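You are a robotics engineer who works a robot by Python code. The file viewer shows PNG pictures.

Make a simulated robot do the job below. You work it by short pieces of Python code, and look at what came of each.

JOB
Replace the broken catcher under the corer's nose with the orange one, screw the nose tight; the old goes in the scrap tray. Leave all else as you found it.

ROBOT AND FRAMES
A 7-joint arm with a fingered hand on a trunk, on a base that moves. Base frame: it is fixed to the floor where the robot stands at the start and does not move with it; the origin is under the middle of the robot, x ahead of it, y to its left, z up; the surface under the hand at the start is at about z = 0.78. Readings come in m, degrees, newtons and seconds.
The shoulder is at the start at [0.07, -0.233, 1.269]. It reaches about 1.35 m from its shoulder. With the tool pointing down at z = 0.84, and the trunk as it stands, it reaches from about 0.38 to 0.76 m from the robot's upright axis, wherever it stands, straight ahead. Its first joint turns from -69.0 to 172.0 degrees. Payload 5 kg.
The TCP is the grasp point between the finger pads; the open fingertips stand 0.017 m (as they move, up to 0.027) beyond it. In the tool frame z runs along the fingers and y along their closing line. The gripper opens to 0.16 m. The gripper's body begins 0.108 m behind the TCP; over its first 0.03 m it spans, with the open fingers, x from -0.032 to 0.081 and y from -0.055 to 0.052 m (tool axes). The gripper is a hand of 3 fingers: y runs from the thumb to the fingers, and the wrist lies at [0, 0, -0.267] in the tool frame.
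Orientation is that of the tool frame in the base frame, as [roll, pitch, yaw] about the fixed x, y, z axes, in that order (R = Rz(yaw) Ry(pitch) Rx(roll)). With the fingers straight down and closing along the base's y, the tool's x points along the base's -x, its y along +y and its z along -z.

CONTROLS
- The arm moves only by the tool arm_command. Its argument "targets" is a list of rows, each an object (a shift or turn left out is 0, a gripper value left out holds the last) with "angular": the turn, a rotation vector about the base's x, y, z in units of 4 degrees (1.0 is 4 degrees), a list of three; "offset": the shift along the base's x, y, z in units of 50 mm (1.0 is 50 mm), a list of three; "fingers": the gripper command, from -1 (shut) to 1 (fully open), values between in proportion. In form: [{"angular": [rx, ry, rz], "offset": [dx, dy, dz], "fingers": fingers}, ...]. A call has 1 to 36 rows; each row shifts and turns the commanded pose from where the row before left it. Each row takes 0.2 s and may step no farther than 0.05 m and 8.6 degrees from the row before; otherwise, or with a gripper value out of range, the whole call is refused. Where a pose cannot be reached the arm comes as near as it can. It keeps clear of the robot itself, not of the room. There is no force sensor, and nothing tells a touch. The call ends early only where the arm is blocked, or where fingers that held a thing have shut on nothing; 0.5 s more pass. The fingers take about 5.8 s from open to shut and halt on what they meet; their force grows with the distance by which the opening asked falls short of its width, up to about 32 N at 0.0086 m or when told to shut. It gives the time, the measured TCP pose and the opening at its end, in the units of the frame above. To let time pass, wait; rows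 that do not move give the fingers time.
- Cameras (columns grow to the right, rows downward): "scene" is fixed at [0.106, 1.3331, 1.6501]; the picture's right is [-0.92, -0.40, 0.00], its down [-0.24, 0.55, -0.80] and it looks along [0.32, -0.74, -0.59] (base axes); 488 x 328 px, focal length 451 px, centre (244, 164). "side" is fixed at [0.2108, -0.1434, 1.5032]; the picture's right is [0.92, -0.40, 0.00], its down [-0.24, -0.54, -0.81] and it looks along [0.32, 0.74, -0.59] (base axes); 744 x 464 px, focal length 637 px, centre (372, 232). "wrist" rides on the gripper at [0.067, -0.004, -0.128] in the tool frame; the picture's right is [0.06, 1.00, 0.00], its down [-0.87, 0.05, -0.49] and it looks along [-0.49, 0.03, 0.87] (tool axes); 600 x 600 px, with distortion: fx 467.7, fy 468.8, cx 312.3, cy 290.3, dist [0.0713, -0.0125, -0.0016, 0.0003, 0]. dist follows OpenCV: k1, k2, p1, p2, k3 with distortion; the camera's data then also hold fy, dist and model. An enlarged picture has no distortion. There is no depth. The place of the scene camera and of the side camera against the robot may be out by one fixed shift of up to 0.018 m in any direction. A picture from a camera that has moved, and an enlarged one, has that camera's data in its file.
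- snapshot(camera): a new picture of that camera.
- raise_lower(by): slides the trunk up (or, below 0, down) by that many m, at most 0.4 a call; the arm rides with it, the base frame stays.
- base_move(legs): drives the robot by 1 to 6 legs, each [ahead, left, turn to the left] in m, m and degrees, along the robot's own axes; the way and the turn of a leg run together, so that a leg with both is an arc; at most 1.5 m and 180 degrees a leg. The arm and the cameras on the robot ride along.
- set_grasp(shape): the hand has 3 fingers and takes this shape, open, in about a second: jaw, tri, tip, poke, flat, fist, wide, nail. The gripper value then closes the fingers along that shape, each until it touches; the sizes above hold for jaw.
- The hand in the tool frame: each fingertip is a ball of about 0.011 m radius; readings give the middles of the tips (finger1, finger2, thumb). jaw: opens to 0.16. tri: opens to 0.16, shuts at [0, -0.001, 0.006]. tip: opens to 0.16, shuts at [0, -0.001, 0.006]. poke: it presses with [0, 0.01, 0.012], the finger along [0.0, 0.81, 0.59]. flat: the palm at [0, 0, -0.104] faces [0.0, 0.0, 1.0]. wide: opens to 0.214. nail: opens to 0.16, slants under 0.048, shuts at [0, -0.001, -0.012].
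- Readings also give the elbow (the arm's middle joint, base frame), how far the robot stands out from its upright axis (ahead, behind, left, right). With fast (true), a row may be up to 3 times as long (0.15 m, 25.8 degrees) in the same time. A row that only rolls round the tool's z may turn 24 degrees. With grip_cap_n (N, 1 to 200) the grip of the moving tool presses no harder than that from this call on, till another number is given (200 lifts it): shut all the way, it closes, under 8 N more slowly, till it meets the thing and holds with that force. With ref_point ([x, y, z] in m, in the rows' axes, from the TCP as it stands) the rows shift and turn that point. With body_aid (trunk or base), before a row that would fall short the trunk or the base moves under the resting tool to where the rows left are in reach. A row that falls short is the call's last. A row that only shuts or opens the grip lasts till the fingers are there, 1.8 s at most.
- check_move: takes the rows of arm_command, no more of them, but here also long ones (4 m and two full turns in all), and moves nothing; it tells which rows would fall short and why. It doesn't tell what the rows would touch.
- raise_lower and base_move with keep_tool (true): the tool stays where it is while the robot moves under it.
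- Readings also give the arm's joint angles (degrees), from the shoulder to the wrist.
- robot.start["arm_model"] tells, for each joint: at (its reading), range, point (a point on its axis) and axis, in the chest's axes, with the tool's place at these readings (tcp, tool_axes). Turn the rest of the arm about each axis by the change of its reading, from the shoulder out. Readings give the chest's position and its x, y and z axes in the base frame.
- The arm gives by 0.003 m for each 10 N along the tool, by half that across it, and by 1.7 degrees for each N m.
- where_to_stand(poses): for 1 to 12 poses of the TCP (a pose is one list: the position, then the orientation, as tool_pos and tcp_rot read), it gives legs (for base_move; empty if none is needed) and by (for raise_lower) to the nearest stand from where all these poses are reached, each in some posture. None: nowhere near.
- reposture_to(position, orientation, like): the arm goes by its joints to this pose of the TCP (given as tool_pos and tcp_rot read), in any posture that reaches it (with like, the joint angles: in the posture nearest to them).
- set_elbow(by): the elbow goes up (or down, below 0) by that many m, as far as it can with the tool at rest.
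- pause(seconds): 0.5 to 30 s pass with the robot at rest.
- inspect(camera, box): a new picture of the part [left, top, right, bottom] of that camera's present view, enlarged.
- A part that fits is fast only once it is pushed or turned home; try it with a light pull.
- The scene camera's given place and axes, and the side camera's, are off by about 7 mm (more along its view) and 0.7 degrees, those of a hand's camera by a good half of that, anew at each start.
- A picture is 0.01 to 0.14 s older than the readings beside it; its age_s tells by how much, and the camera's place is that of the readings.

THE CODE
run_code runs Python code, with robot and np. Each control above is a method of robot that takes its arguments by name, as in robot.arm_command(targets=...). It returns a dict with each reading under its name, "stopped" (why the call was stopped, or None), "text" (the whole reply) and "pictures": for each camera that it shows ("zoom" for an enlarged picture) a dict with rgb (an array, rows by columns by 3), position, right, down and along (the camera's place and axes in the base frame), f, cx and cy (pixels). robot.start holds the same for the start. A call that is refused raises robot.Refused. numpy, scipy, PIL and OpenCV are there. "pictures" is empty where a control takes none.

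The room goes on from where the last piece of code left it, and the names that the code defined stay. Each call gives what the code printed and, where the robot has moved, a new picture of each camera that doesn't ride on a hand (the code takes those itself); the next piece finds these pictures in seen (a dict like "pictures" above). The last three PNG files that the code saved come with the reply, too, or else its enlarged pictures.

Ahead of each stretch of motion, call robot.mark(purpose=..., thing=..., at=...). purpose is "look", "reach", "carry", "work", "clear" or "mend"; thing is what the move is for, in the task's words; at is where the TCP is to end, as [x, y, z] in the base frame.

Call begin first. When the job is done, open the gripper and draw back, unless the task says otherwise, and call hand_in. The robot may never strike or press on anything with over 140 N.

Request:
begin()

```text
The code runs in /workdir/runs/start0.
time: 0.0
tool_pos: [0.5656, 0.1568, 1.1064]
tcp_rot: [179.9, 0.0, -179.9]
finger_gap: 0.16
shape: jaw
fingertips: [[0.0148, 0.0903, 0.0068], [-0.016, 0.0895, 0.0074], [0.0003, -0.0908, 0.0055]]
joint angles: [137.1, 2.7, -116.9, 114.6, -48.3, 33.2, 113.1]
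elbow: [0.4634, -0.2262, 1.6679]
trunk travel left (down, up): [-0.659, 0.281]
robot x, y, heading: [-0.005, 0.0036, -0.2]
stands out: [0.629, 0.28, 0.28, 0.324]
chest position: [0.0045, -0.0011, 1.2685]
chest axes: [[1.0, 0.0, -0.0039], [0.0, 1.0, 0.0013], [0.0039, -0.0013, 1.0]]
at 0 s; pictures: scene, side
```

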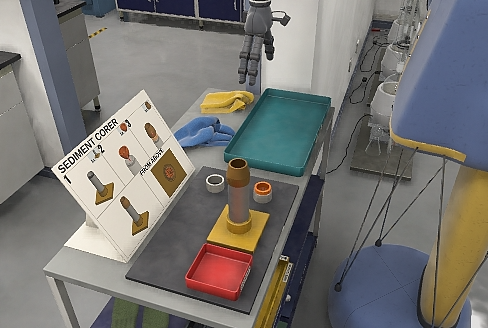

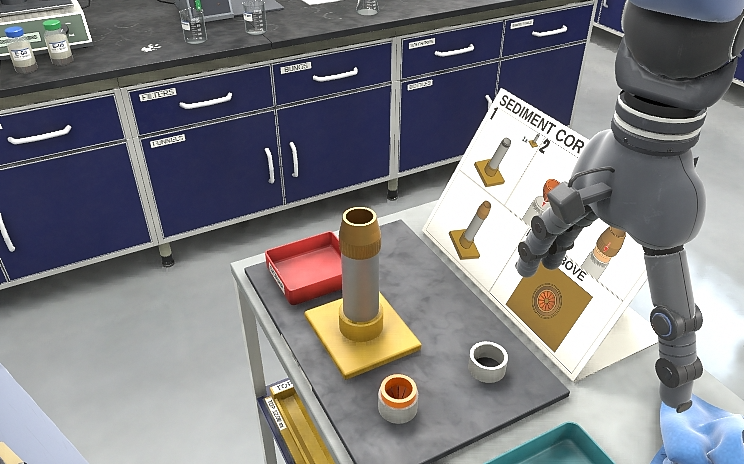

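```python
print(robot.start.keys())
print(robot.start['arm_model'])
from PIL import Image
def save(p,name):
    Image.fromarray(np.asarray(p['rgb']).astype(np.uint8)).save(name)
r=robot.inspect(camera='scene',box=[45,85,205,265]); save(r['pictures']['zoom'],'a.png')
r=robot.inspect(camera='side',box=[290,190,530,440]); save(r['pictures']['zoom'],'b.png')
r=robot.snapshot(camera='wrist'); save(r['pictures']['wrist'],'c.png')
print(r['text'])
```

```text
dict_keys(['stopped', 'text', 'time', 'tool_pos', 'tcp_rot', 'finger_gap', 'shape', 'fingertips', 'joint angles', 'elbow', 'trunk travel left (down, up)', 'robot x, y, heading', 'stands out', 'chest position', 'chest axes', 'pictures', 'arm_model'])
{'at': [137.12, 2.7, -116.85, 114.62, -48.35, 33.24, 113.07], 'range': [[-66.0, 170.0], [-23.0, 147.0], [-147.0, 147.0], [2.0, 144.0], [-84.0, 84.0], [-115.0, 115.0], [-172.0, 172.0]], 'point': [[0.0651, -0.1436, 0.001], [0.0651, -0.2316, 0.0011], [0.1791, -0.2394, 0.1249], [0.4588, -0.224, 0.4033], [0.5071, 0.1401, 0.1877], [0.5552, 0.1602, 0.1092], [0.5556, 0.1601, 0.0542]], 'axis': [[0.0, -1.0, 0.0013], [0.7354, -0.0009, -0.6776], [0.6769, -0.0462, 0.7347], [-0.6417, 0.452, 0.6196], [0.7656, 0.3291, 0.5528], [-0.3922, 0.9199, -0.0045], [0.007, -0.0019, -1.0]], 'slides': [False, False, False, False, False, False, False], 'tcp': [0.557, 0.1597, -0.1575], 'tool_axes': [[-1.0, -0.0004, -0.007], [-0.0004, 1.0, -0.0019], [0.007, -0.0019, -1.0]]}
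taken
at 0 s; pictures: a.png, b.png, c.png
```

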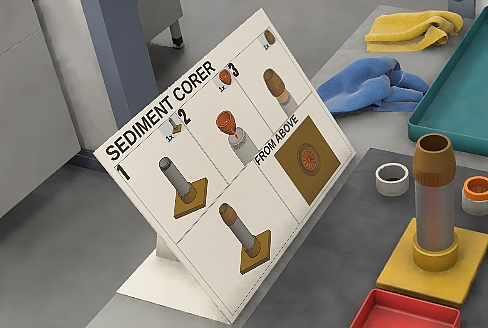

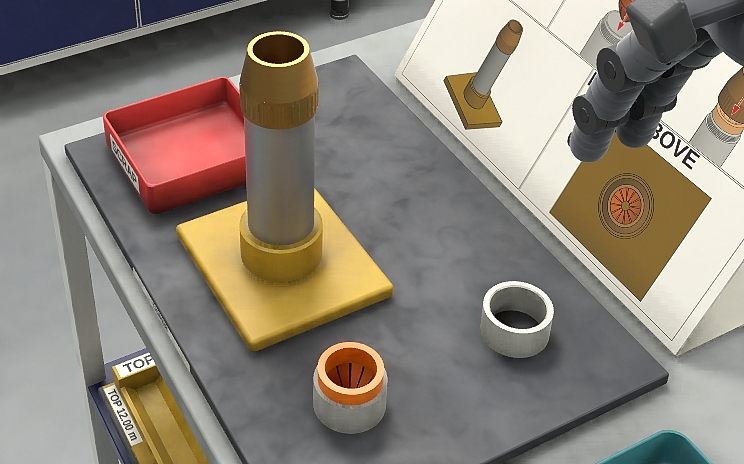

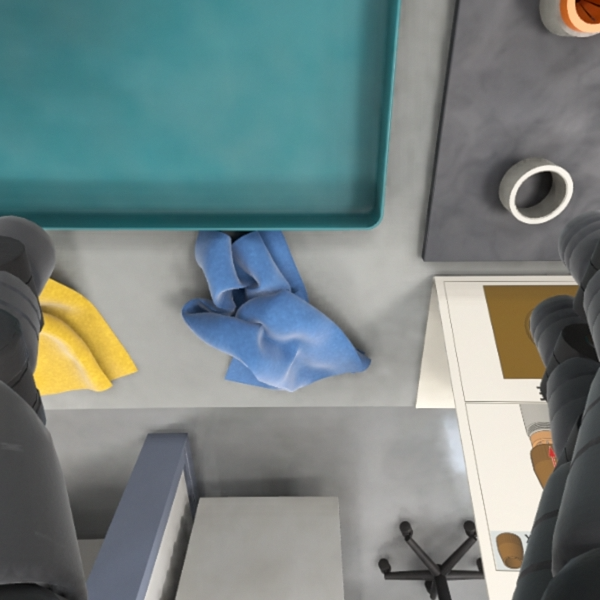

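```python
def zoom(cam,box,name=None,scale=1):
    r=robot.inspect(camera=cam,box=box); p=r['pictures']['zoom']
    if name:
        im=Image.fromarray(np.asarray(p['rgb']).astype(np.uint8))
        if scale!=1: im=im.resize((int(im.width*scale),int(im.height*scale)),Image.LANCZOS)
        im.save(name)
    return p
z1=zoom('scene',[105,95,175,175],'a.png',2)
z2=zoom('scene',[65,125,145,205],'b.png',2)
z3=zoom('side',[320,195,400,275],'c.png',1.5)
for z in (z1,z2,z3): print({k:v for k,v in z.items() if k!='rgb'}, z['rgb'].shape)
```

```text
{'position': array([0.106 , 1.3331, 1.6501]), 'right': array([-0.9172, -0.3985,  0.    ]), 'down': array([-0.2368,  0.5451, -0.8042]), 'along': array([ 0.3205, -0.7376, -0.5943]), 'f': 1847.4, 'cx': 670.4, 'cy': 282.9, 'age_s': 0.1} (328, 488, 3)
{'position': array([0.106 , 1.3331, 1.6501]), 'right': array([-0.9172, -0.3985,  0.    ]), 'down': array([-0.2368,  0.5451, -0.8042]), 'along': array([ 0.3205, -0.7376, -0.5943]), 'f': 1847.4, 'cx': 813.9, 'cy': 159.9, 'age_s': 0.1} (328, 488, 3)
{'position': array([ 0.2108, -0.1434,  1.5032]), 'right': array([ 0.9158, -0.4015,  0.    ]), 'down': array([-0.2363, -0.539 , -0.8085]), 'along': array([ 0.3246,  0.7404, -0.5885]), 'f': 3697.0, 'cx': 441.6, 'cy': 214.6, 'age_s': 0.07} (464, 744, 3)
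at 0 s; pictures: a.png, b.png, c.png
```

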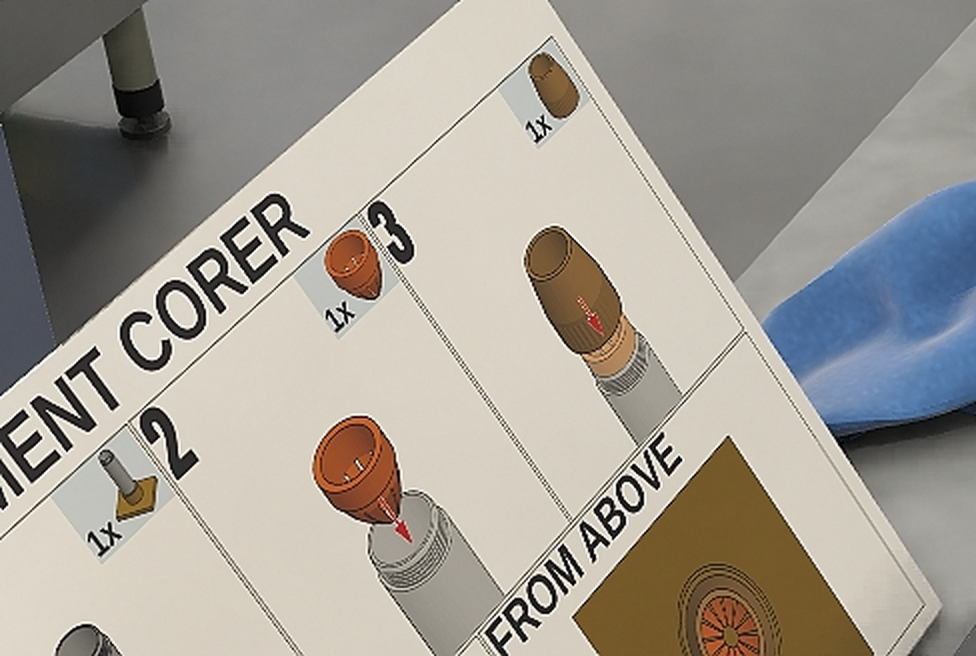

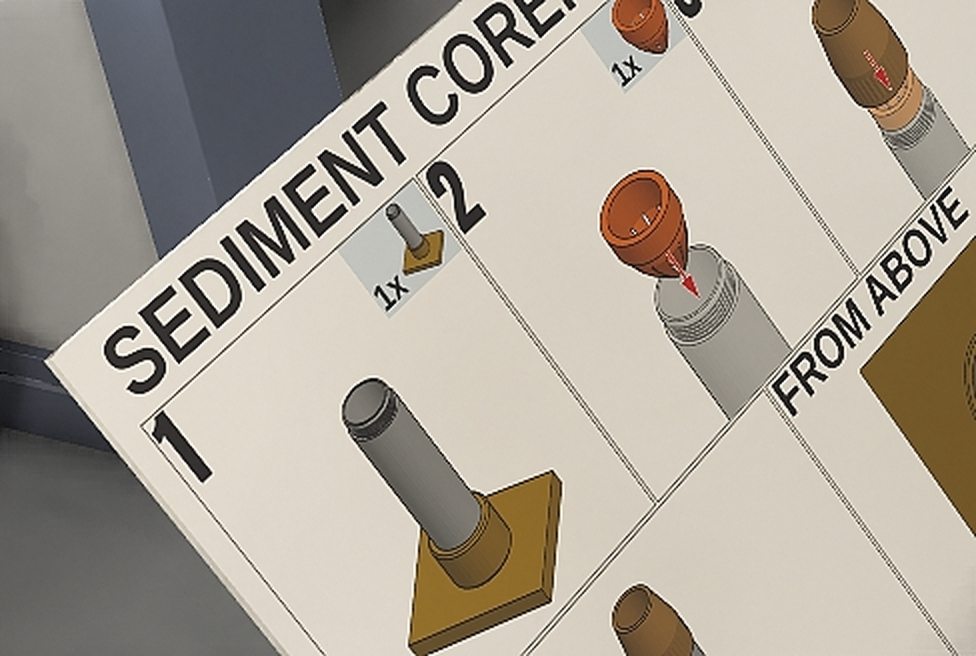

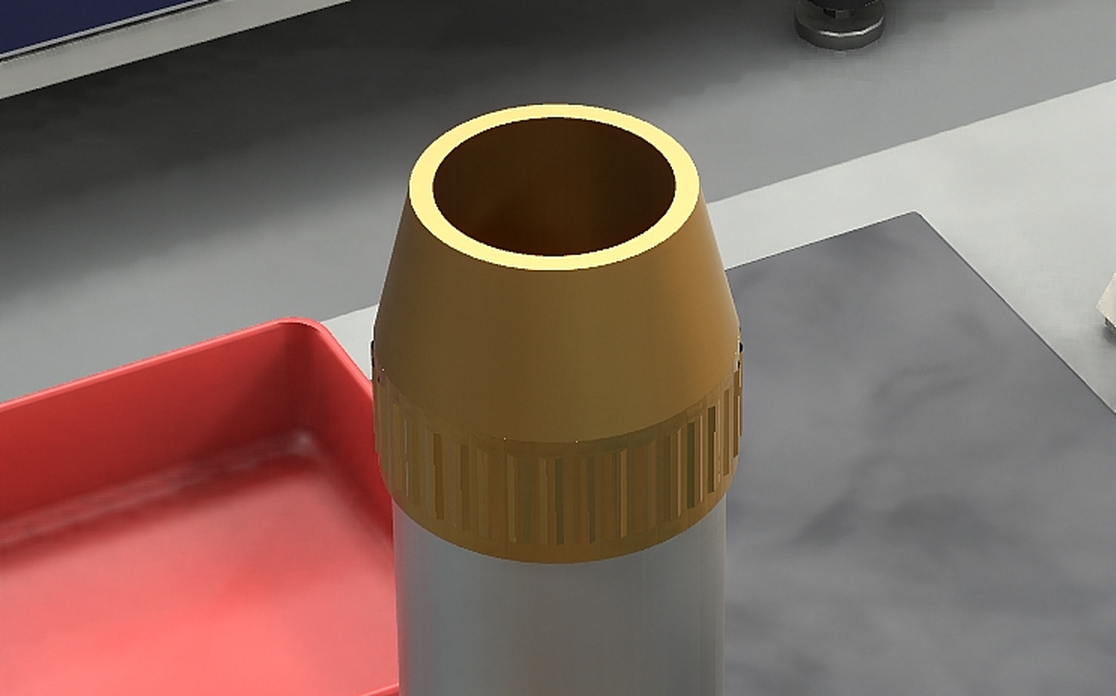

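```python
zs_nose=z3
zs_cat=zoom('side',[360,360,440,435],'a.png',1.5)
zs_ring=zoom('side',[450,325,530,400],'b.png',1.5)
zc_all=zoom('scene',[195,150,285,215],'c.png',2)
for z in (zs_cat,zs_ring,zc_all): print({k:v for k,v in z.items() if k!='rgb'}, z['rgb'].shape)
```

```text
{'position': array([ 0.2108, -0.1434,  1.5032]), 'right': array([ 0.9158, -0.4015,  0.    ]), 'down': array([-0.2363, -0.539 , -0.8085]), 'along': array([ 0.3246,  0.7404, -0.5885]), 'f': 3943.5, 'cx': 198.8, 'cy': -791.9, 'age_s': 0.07} (464, 744, 3)
{'position': array([ 0.2108, -0.1434,  1.5032]), 'right': array([ 0.9158, -0.4015,  0.    ]), 'down': array([-0.2363, -0.539 , -0.8085]), 'along': array([ 0.3246,  0.7404, -0.5885]), 'f': 3943.5, 'cx': -358.0, 'cy': -575.4, 'age_s': 0.07} (464, 744, 3)
{'position': array([0.106 , 1.3331, 1.6501]), 'right': array([-0.9172, -0.3985,  0.    ]), 'down': array([-0.2368,  0.5451, -0.8042]), 'along': array([ 0.3205, -0.7376, -0.5943]), 'f': 2273.7, 'cx': 264.2, 'cy': 70.6, 'age_s': 0.1} (328, 488, 3)
at 0 s; pictures: a.png, b.png, c.png
```

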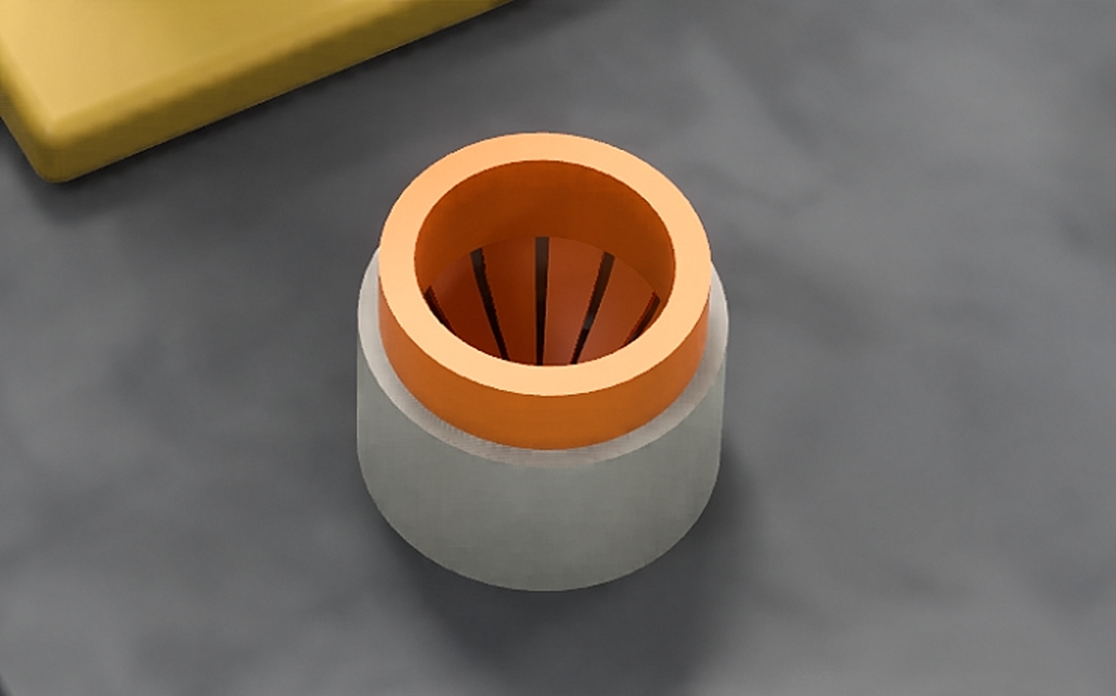

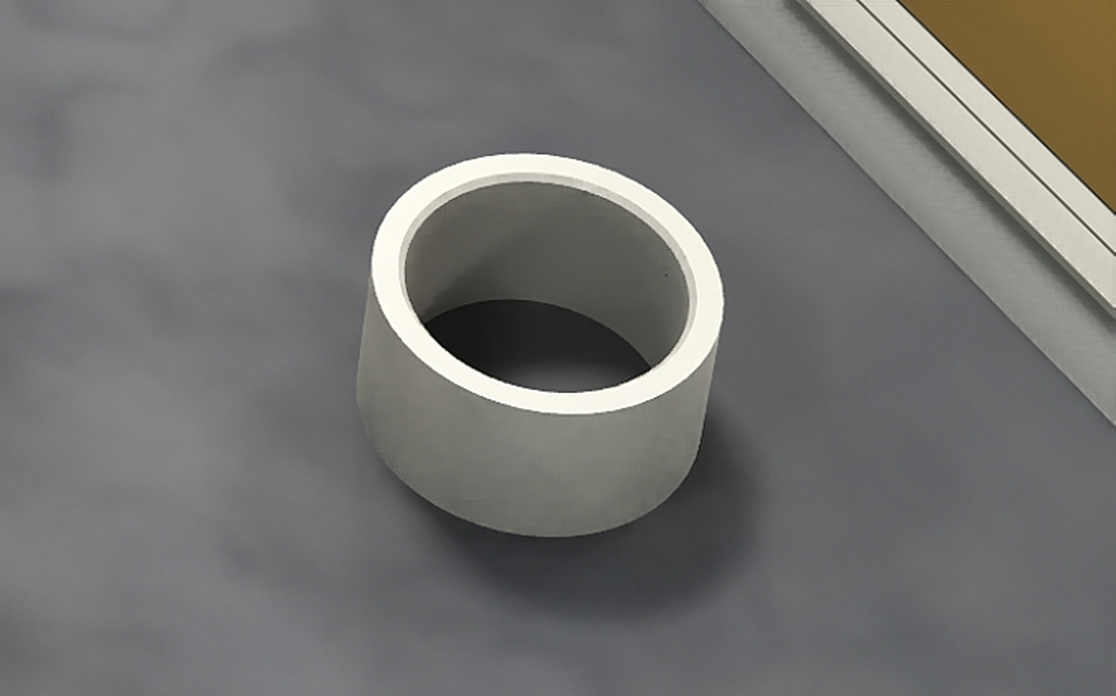

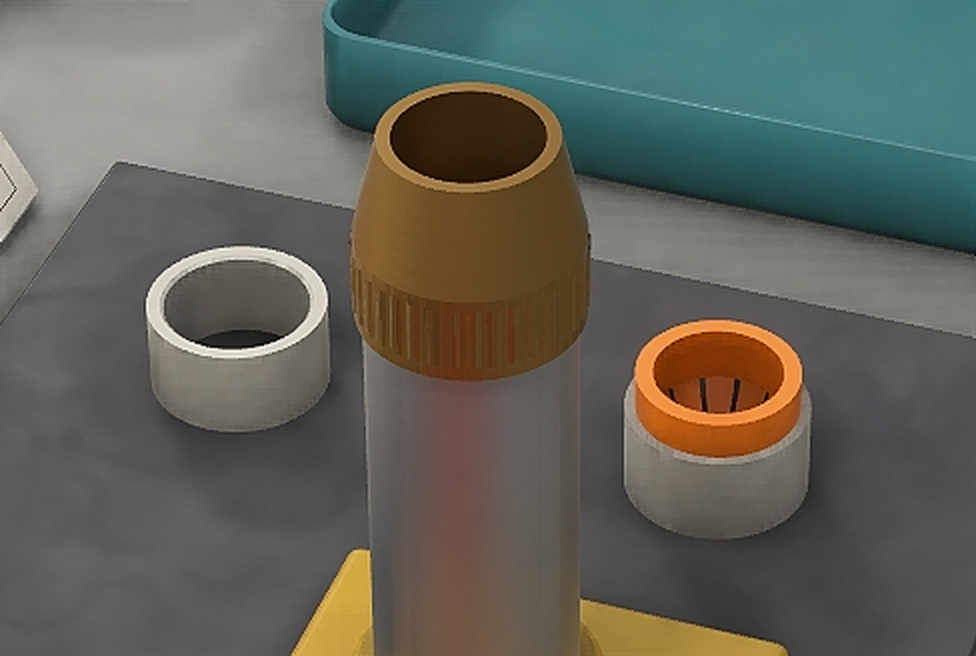

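```python
import cv2
from scipy.spatial.transform import Rotation as Rot
from scipy.optimize import least_squares
def ray(p,u,v):
    if 'dist' in p and p.get('dist') is not None:
        K=np.array([[p['f'],0,p['cx']],[0,p.get('fy',p['f']),p['cy']],[0,0,1.]])
        x,y=cv2.undistortPoints(np.array([[[u,v]]],float),K,np.array(p['dist'],float))[0,0]
    else:
        x,y=(u-p['cx'])/p['f'],(v-p['cy'])/p['f']
    d=np.array(p['right'])*x+np.array(p['down'])*y+np.array(p['along'])
    return np.array(p['position'],float),d/np.linalg.norm(d)
def proj(p,X):
    X=np.atleast_2d(X)-np.array(p['position'])
    c=np.stack([X@np.array(p['right']),X@np.array(p['down']),X@np.array(p['along'])],1)
    if 'dist' in p and p.get('dist') is not None:
        K=np.array([[p['f'],0,p['cx']],[0,p.get('fy',p['f']),p['cy']],[0,0,1.]])
        return cv2.projectPoints(c.reshape(-1,1,3),np.zeros(3),np.zeros(3),K,np.array(p['dist'],float))[0].reshape(-1,2)
    return np.stack([p['cx']+p['f']*c[:,0]/c[:,2],p['cy']+p['f']*c[:,1]/c[:,2]],1)
def tri(*rays):
    A=np.zeros((3,3));b=np.zeros(3)
    for o,d in rays:
        M=np.eye(3)-np.outer(d,d);A+=M;b+=M@o
    X=np.linalg.solve(A,b)
    return X,[round(float(np.linalg.norm((np.eye(3)-np.outer(d,d))@(X-o))),4) for o,d in rays]
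def onz(p,u,v,z):
    o,d=ray(p,u,v);return o+d*(z-o[2])/d[2]
np.set_printoptions(precision=4,suppress=True)
w0=r['pictures']['wrist']; print({k:v for k,v in w0.items() if k!='rgb'})
print('nose',tri(ray(zs_nose,554/1.5,186.5/1.5),ray(zc_all,234,137.5/2)))
print('cat',tri(ray(zs_cat,545/1.5,263/1.5),ray(zc_all,719/2,372/2)))
print('ring',tri(ray(zs_ring,547/1.5,283/1.5),ray(zc_all,237/2,302/2)))
print('ring',tri(ray(zs_ring,547/1.5,283/1.5),ray(w0,540,194)))
print('ring',tri(ray(zc_all,237/2,302/2),ray(w0,540,194)))
zw_ring=zoom('wrist',[480,140,600,260],'a.png',1.5)
zw_cat=zoom('wrist',[500,0,600,100],'b.png',1.5)
zs_base=zoom('side',[295,270,430,385],'c.png',1.5)
print({k:v for k,v in zw_ring.items() if k!='rgb'})
```

```text
{'position': array([0.499 , 0.1528, 1.2344]), 'right': array([-0.0615,  0.9981,  0.0013]), 'down': array([0.8691, 0.0529, 0.4918]), 'along': array([ 0.4908,  0.0313, -0.8707]), 'f': 467.7, 'cx': 312.3, 'cy': 290.3, 'fy': 468.8, 'dist': array([ 0.0713, -0.0125, -0.0016,  0.0003,  0.    ]), 'model': 'radial', 'age_s': 0.09}
nose (array([0.4791, 0.5259, 0.9997]), [0.0073, 0.0073])
cat (array([0.4699, 0.3728, 0.8135]), [0.0076, 0.0076])
ring (array([0.6218, 0.3834, 0.8008]), [0.0086, 0.0086])
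ring (array([0.6182, 0.3651, 0.8258]), [0.003, 0.003])
ring (array([0.6236, 0.3776, 0.7924]), [0.006, 0.006])
{'position': array([0.499 , 0.1528, 1.2344]), 'right': array([-0.0615,  0.9981,  0.0013]), 'down': array([0.8691, 0.0529, 0.4918]), 'along': array([ 0.4908,  0.0313, -0.8707]), 'f': 2377.3, 'cx': -832.5, 'cy': 748.6, 'age_s': 0.09}
at 0 s; pictures: a.png, b.png, c.png
```

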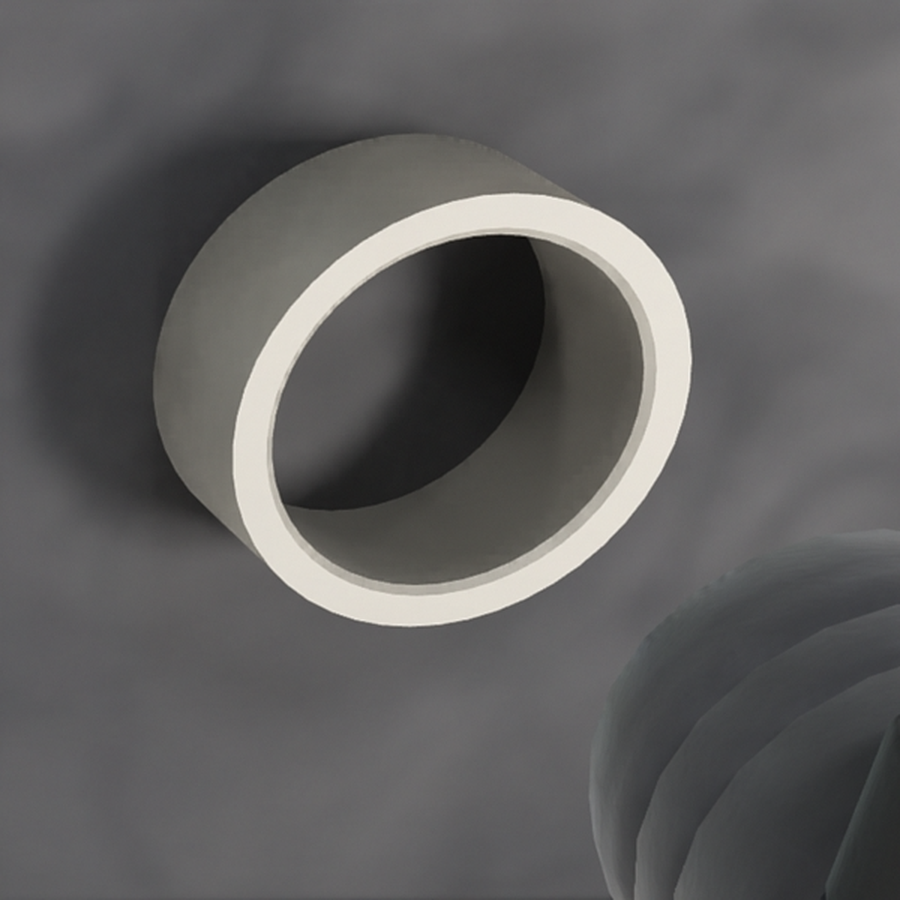

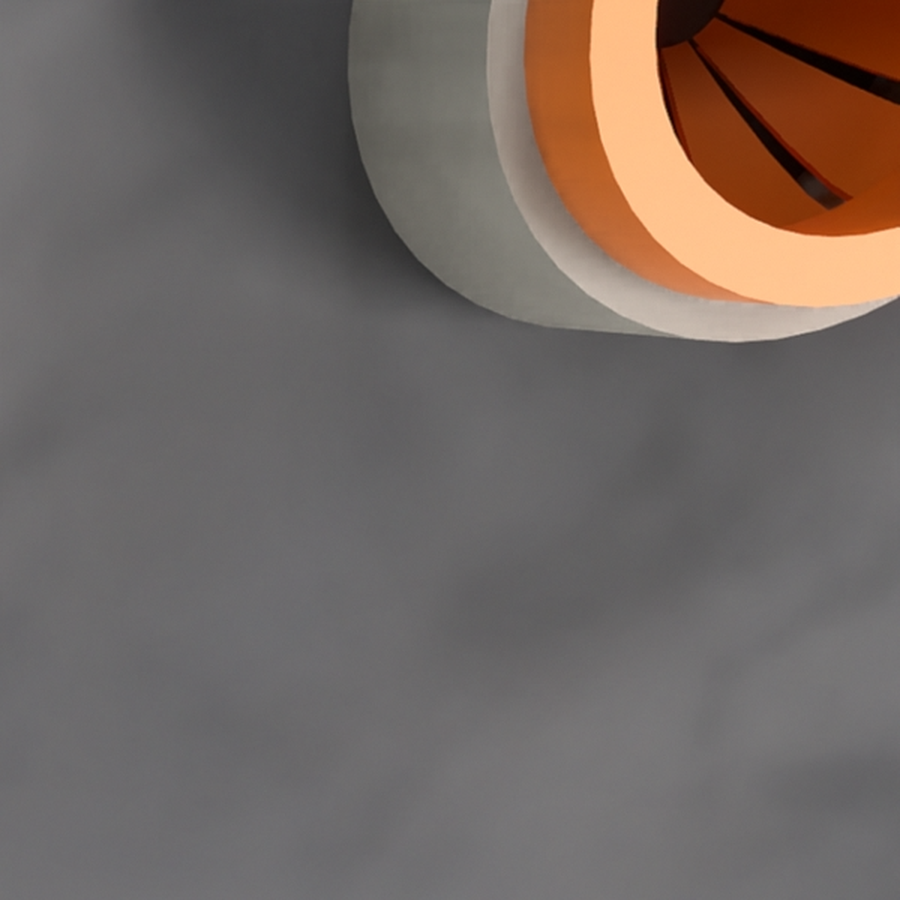

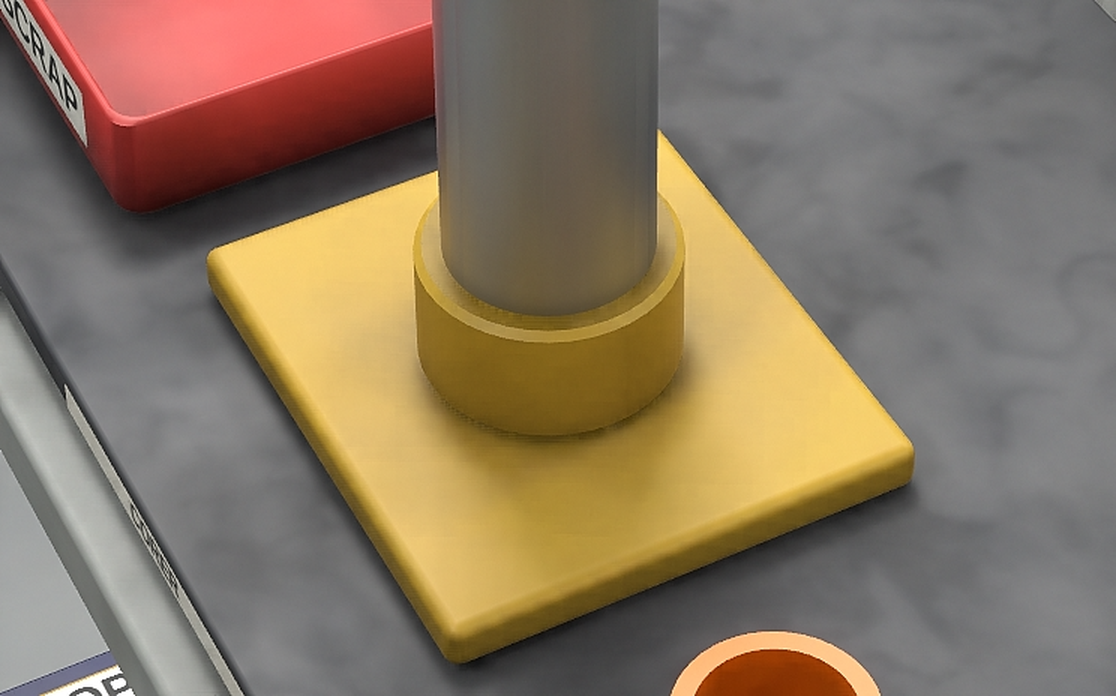

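```python
S=robot.start
def Rof(rp): return Rot.from_euler('xyz',rp,degrees=True).as_matrix()
def tips_world(s): return np.array(s['tool_pos'])+np.array(s['fingertips'])@Rof(s['tcp_rot']).T
T=tips_world(S); print(T)
for c in ('side','scene'): print(proj(S['pictures'][c],T))
print(proj(w0,T))
def overlay(p,name,scale=1.5,circles=(),spheres=(),pts=()):
    im=cv2.resize(np.asarray(p['rgb']).astype(np.uint8),None,fx=scale,fy=scale,interpolation=cv2.INTER_CUBIC).copy()
    def dot(q,col):
        q=(np.asarray(q)+0.5)*scale-0.5
        if np.all(np.abs(q)<5000): cv2.circle(im,(int(round(q[0])),int(round(q[1]))),1,col,-1)
    a=np.linspace(0,2*np.pi,60,endpoint=False)
    for (x,y,z,rr) in circles:
        for q in proj(p,np.stack([x+rr*np.cos(a),y+rr*np.sin(a),z+0*a],1)): dot(q,(0,255,0))
    for X,rr in spheres:
        d=X-np.array(p['position']);d/=np.linalg.norm(d);e1=np.cross(d,[0.1,0.2,1]);e1/=np.linalg.norm(e1);e2=np.cross(d,e1)
        for q in proj(p,X+rr*(np.outer(np.cos(a),e1)+np.outer(np.sin(a),e2))): dot(q,(255,0,0))
    for q in pts: dot(q,(255,0,255))
    Image.fromarray(im).save(name)
zs_f=zoom('side',[490,220,570,300]); overlay(zs_f,'a.png',1.5,spheres=[(t,0.011) for t in T])
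zs_t=zoom('side',[640,345,720,425]); overlay(zs_t,'b.png',1.5,spheres=[(t,0.011) for t in T])
zc_f=zoom('scene',[215,40,295,95]); overlay(zc_f,'c.png',2,spheres=[(t,0.011) for t in T])
```

```text
[[0.5506 0.2471 1.0998]
 [0.5814 0.2463 1.0992]
 [0.5655 0.066  1.1007]]
[[526.58   267.4369]
 [552.3363 260.6008]
 [674.6216 393.8094]]
[[252.8483  73.6785]
 [242.9439  71.9007]
 [270.7223  49.555 ]]
[[611.9993 235.8998]
 [573.3466 320.0218]
 [ 14.1983 248.6867]]
at 0 s; pictures: a.png, b.png, c.png
```

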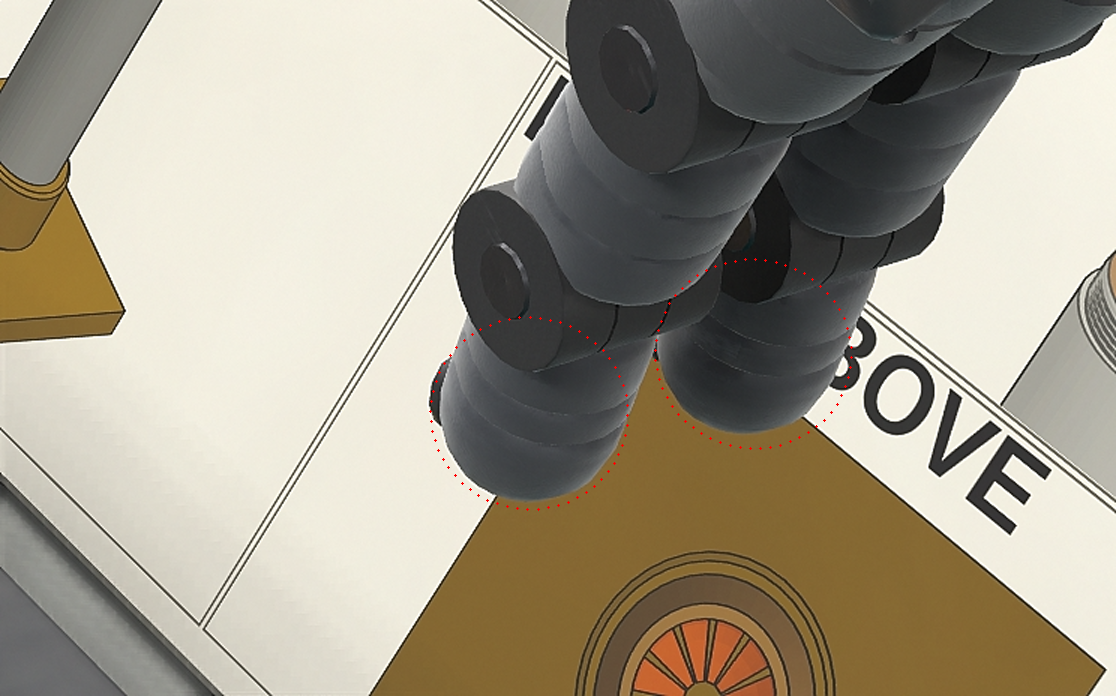

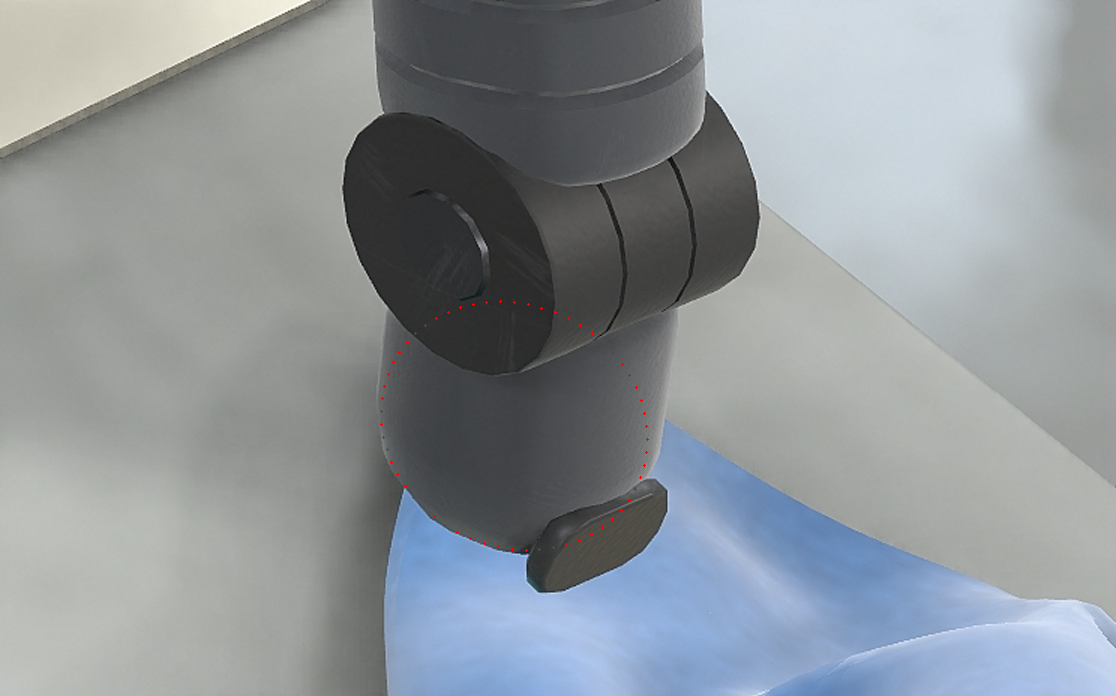

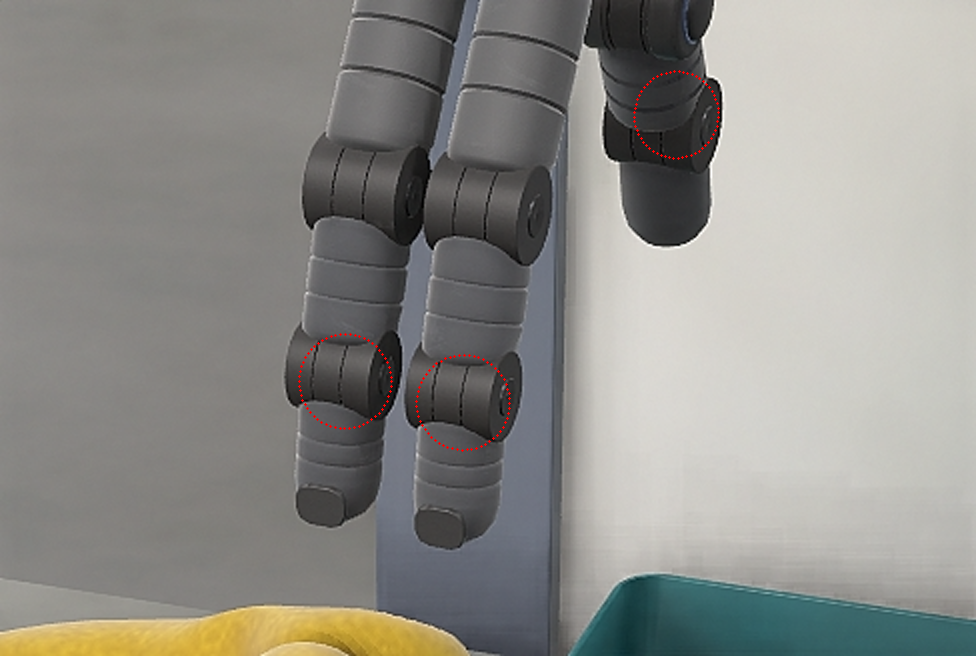

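```python
def tiles(specs,name,half=20,size=400,cols=3):
    # specs: (cam,u,v) -> zoom tiles, each returned as picture dict for the tile
    out=[];ims=[]
    for cam,u,v in specs:
        W,H={'side':(744,464),'scene':(488,328),'wrist':(600,600)}[cam]
        p=zoom(cam,[max(0,u-half),max(0,v-half),min(W,u+half),min(H,v+half)])
        im=np.asarray(p['rgb']).astype(np.uint8);h,w=im.shape[:2]
        s=min(h,w);x0=(w-s)//2;y0=(h-s)//2;k=size/s
        t=cv2.resize(im[y0:y0+s,x0:x0+s],(size,size),interpolation=cv2.INTER_CUBIC)
        i=len(out);ox,oy=(i%cols)*size,(i//cols)*size
        q=dict(p);q['f']=p['f']*k;q['cx']=(p['cx']-x0)*k+ox;q['cy']=(p['cy']-y0)*k+oy;q['cam']=cam;q['rgb']=None
        out.append(q);ims.append(t)
    rows=(len(ims)+cols-1)//cols
    big=np.zeros((rows*size,cols*size,3),np.uint8)
    for i,t in enumerate(ims): big[(i//cols)*size:(i//cols+1)*size,(i%cols)*size:(i%cols+1)*size]=t
    Image.fromarray(big).save(name);return out
tA=tiles([('side',569,391),('scene',204,166),('wrist',424,260),('side',244,267),('scene',250,312),('side',402,221)],'a.png')
tB=tiles([('scene',126,276),('side',573,380),('scene',196,168),('wrist',436,277),('side',423,231),('scene',127,262)],'b.png')
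zw_t=zoom('wrist',[0,190,120,310]); overlay(zw_t,'c1.png',1,spheres=[(t,0.011) for t in T])
zw_f=zoom('wrist',[440,200,600,360]); overlay(zw_f,'c2.png',1,spheres=[(t,0.011) for t in T])
Image.fromarray(np.hstack([np.array(Image.open('c1.png')),np.array(Image.open('c2.png'))])).save('c.png')
for n in 'abc': Image.open(n+'.png').copy().save(n+'.png')
```

```text
at 0 s; pictures: a.png, b.png, c.png
```

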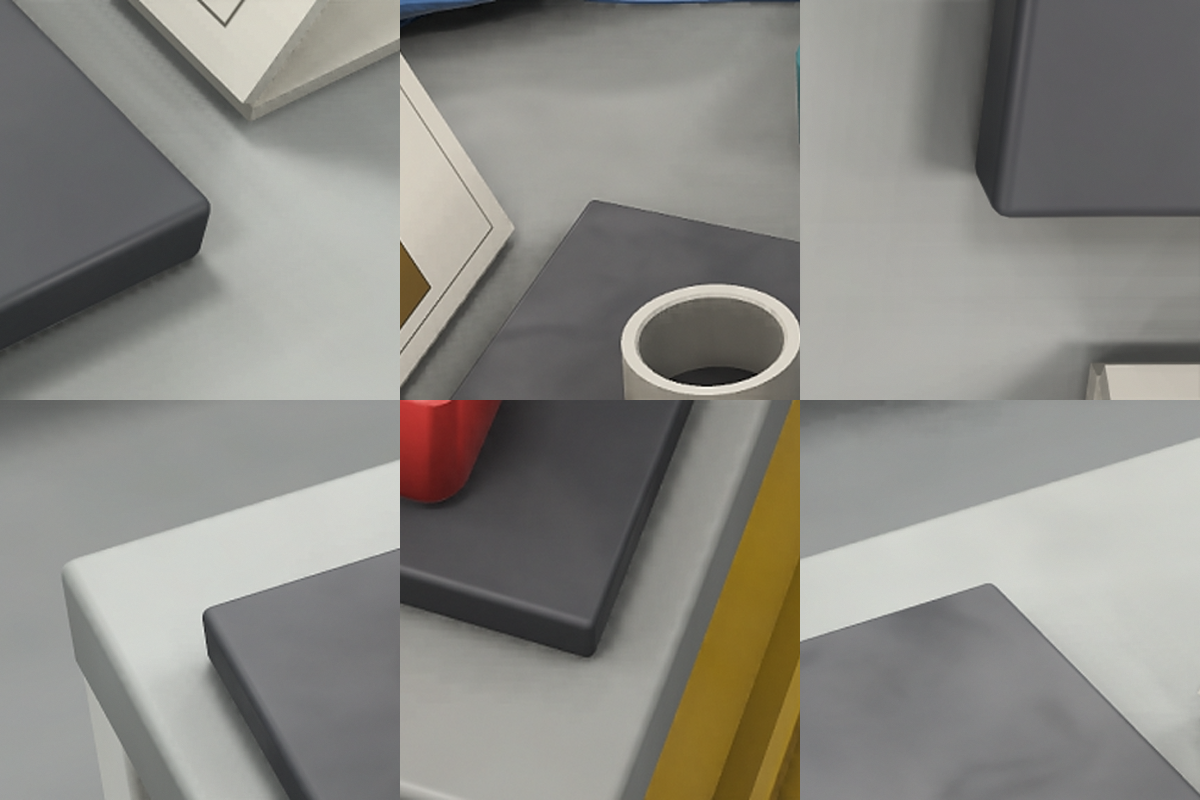

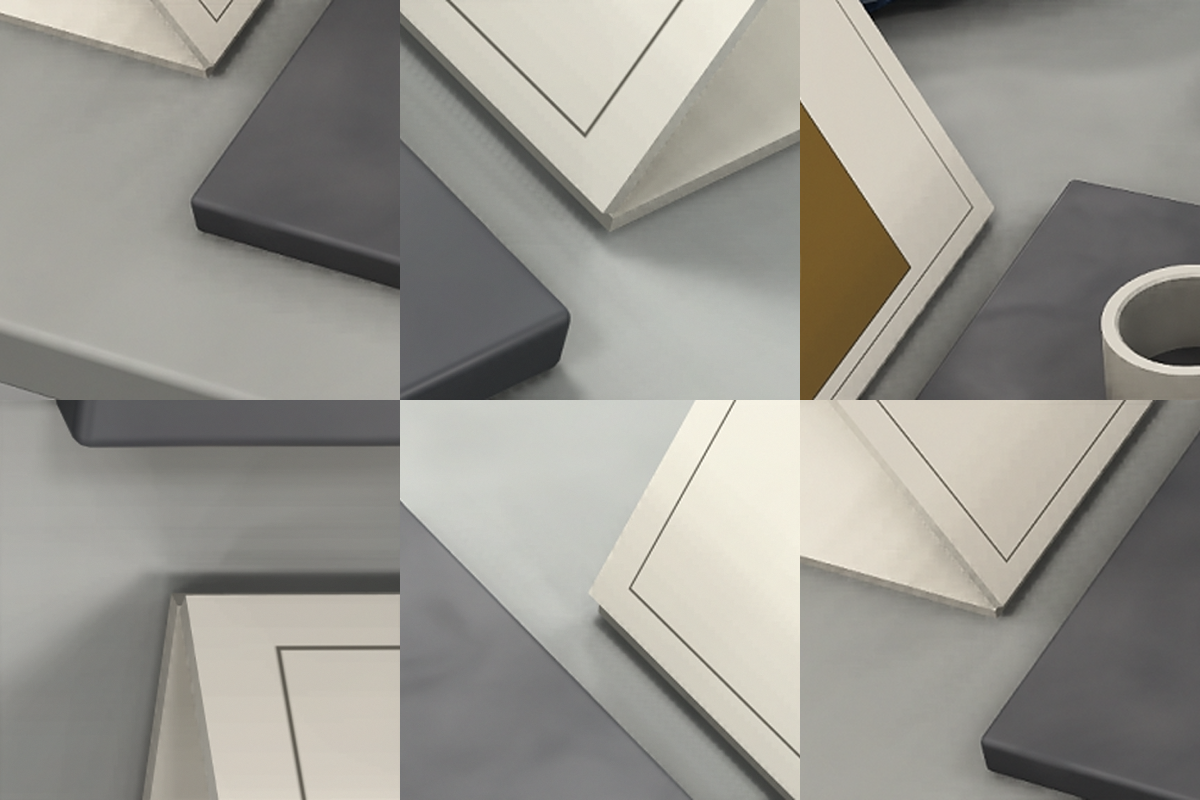

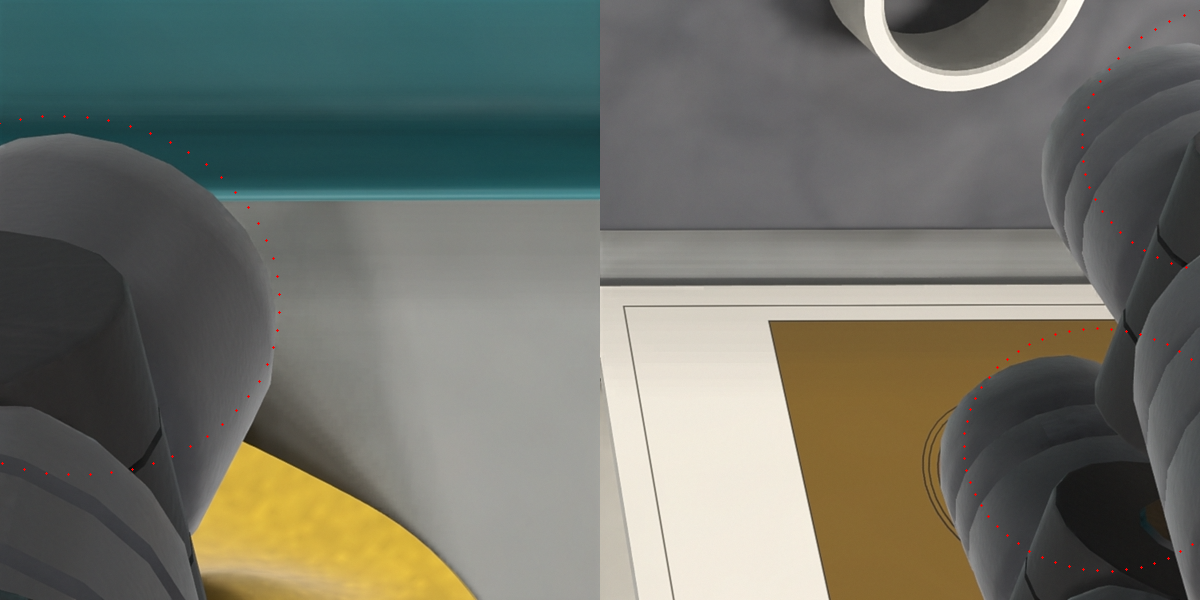

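```python
for p,c in ((zs_nose,'side'),(zs_cat,'side'),(zs_ring,'side'),(zs_base,'side'),(zs_f,'side'),(zs_t,'side'),(zc_all,'scene'),(zc_f,'scene'),(z1,'scene'),(z2,'scene'),(w0,'wrist'),(zw_ring,'wrist'),(zw_cat,'wrist'),(zw_t,'wrist'),(zw_f,'wrist')): p['cam']=c
def zoom(cam,box,name=None,scale=1):
    p=robot.inspect(camera=cam,box=[int(round(b)) for b in box])['pictures']['zoom'];p['cam']=cam
    if name:
        im=Image.fromarray(np.asarray(p['rgb']).astype(np.uint8))
        if scale!=1: im=im.resize((int(im.width*scale),int(im.height*scale)),Image.LANCZOS)
        im.save(name)
    return p
def Rcam(p):
    M=np.stack([p['right'],p['down'],p['along']],1);U,_,V=np.linalg.svd(M);return U@V
CAL={c:np.zeros(6) for c in ('side','scene','wrist')}
def cor(p,cal=None):
    d=(cal or CAL)[p['cam']];R=Rcam(p);q=dict(p)
    q['position']=np.array(p['position'])+R@d[:3];R2=R@Rot.from_rotvec(d[3:]).as_matrix()
    q['right'],q['down'],q['along']=R2.T;return q
PTS={
 'mat1':[(tA[0],211,203),(tA[1],593,199),(tA[2],1000,217)],
 'mat2':[(tA[3],202,610),(tA[4],597,628)],
 'mat3':[(tA[5],992,582),(tB[0],190,201)],
 'b1':[(tB[1],585,135),(tB[2],972,207),(tB[3],278,648)],
 'b2':[(tB[4],630,589),(tB[5],1006,561)],
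 'b3':[(tB[2],911,268),(zw_f,169,321)],
 'b4':[(zs_f,1106/1.5,669/1.5),(z1,729/2,436/2)],
 'nose':[(zs_nose,554/1.5,186.5/1.5),(zc_all,234,137.5/2)],
 'cat':[(zs_cat,545/1.5,263/1.5),(zc_all,719/2,372/2)],
 'ring':[(zs_ring,547/1.5,283/1.5),(zc_all,237/2,302/2),(zw_ring,462/1.5,410/1.5)]}
KN=[(zs_f,533/1.5,404/1.5,T[0]),(zs_f,752/1.5,339/1.5,T[1]),(zs_t,521/1.5,425/1.5,T[2]),
    (zc_f,457/2,497/2,T[0]),(zc_f,338/2,476/2,T[1]),(zc_f,666/2,204/2,T[2])]
def run0():
    names=list(PTS);x0=np.concatenate([np.zeros(18)]+[tri(*[ray(*o) for o in PTS[n]])[0] for n in names])
    def res(x):
        cal={c:x[6*i:6*i+6] for i,c in enumerate(('side','scene','wrist'))};P={n:x[18+3*i:21+3*i] for i,n in enumerate(names)};o=[]
        for n in names:
            for p,u,v in PTS[n]: o+=list((proj(cor(p,cal),P[n])[0]-[u,v])/p['f']/0.0006)
        for p,u,v,X in KN: o+=list((proj(cor(p,cal),X)[0]-[u,v])/p['f']*np.linalg.norm(X-p['position'])/0.0012)
        for c in ('side','scene'): o+=list(cal[c][:3]/0.01)+list(cal[c][3:]/0.008)
        o+=list(cal['wrist'][:3]/0.0025)+list(cal['wrist'][3:]/0.005)
        o+=[(P['mat1'][2]-P['mat2'][2])/0.0007,(P['mat1'][2]-P['mat3'][2])/0.0007]
        return np.array(o)
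    s=least_squares(res,x0,x_scale=0.01);sd=np.sqrt(np.diag(np.linalg.inv(s.jac.T@s.jac)))
    for i,c in enumerate(('side','scene','wrist')): CAL[c]=s.x[6*i:6*i+6];print(c,CAL[c],sd[6*i:6*i+6])
    for i,n in enumerate(names): print(n,s.x[18+3*i:21+3*i],sd[18+3*i:21+3*i])
    print(np.round(s.fun,1))
run0()
sd0=dict(S['pictures']['side'],cam='side');sc0=dict(S['pictures']['scene'],cam='scene')
zs_tray=zoom('side',[255,222,375,312],'a.png',1.5);zc_tray=zoom('scene',[175,235,265,305],'b.png',2)
```

```text
side [-0.0001 -0.0015 -0.0018 -0.0025 -0.0011  0.0027] [0.0032 0.0026 0.003  0.0035 0.0043 0.0028]
scene [-0.0043 -0.0118  0.0104  0.0097  0.0034  0.0065] [0.0049 0.0041 0.0068 0.003  0.0037 0.0035]
wrist [ 0.0023 -0.0015 -0.0008  0.0026  0.0054 -0.0013] [0.002  0.0019 0.0019 0.0037 0.0038 0.0041]
mat1 [0.7037 0.288  0.7913] [0.0017 0.0015 0.0021]
mat2 [0.3517 0.7437 0.7911] [0.0024 0.0033 0.0022]
mat3 [0.6703 0.7662 0.7912] [0.0026 0.0033 0.0023]
b1 [0.7262 0.3137 0.7911] [0.0018 0.0016 0.0021]
b2 [0.6982 0.7153 0.7911] [0.0025 0.0031 0.0025]
b3 [0.7262 0.3543 0.7951] [0.0017 0.0017 0.0021]
b4 [0.7778 0.3582 0.885 ] [0.0018 0.0017 0.0017]
nose [0.4789 0.5124 1.013 ] [0.0014 0.002  0.0011]
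cat [0.469  0.3606 0.8315] [0.0013 0.0015 0.0017]
ring [0.6185 0.3714 0.8194] [0.0014 0.0016 0.0019]
[ 0.1 -0.  -0.4  0.2 -0.1 -0.2 -0.5  0.1 -0.4 -0.3 -0.  -0.1  0.  -0.1
  0.2  0.3  0.4  0.1  0.2  0.2  0.2 -0.2  0.2  0.1 -0.1 -0.1 -0.  -0.
 -0.1  0.1 -0.1 -0.1  0.2 -0.1  0.2  0.2  0.  -0.   0.   0.   0.1 -0.2
  0.1  0.1 -0.  -0.  -0.1  0.3  0.4  0.8 -0.6 -0.9 -0.1 -0.1 -0.1 -0.1
  0.2 -0.3 -0.  -0.1 -0.2 -0.3 -0.1  0.3 -0.4 -1.2  1.   1.2  0.4  0.8
  0.9 -0.6 -0.3  0.5  1.1 -0.3  0.2  0.1]
at 0 s; pictures: a.png, b.png
```

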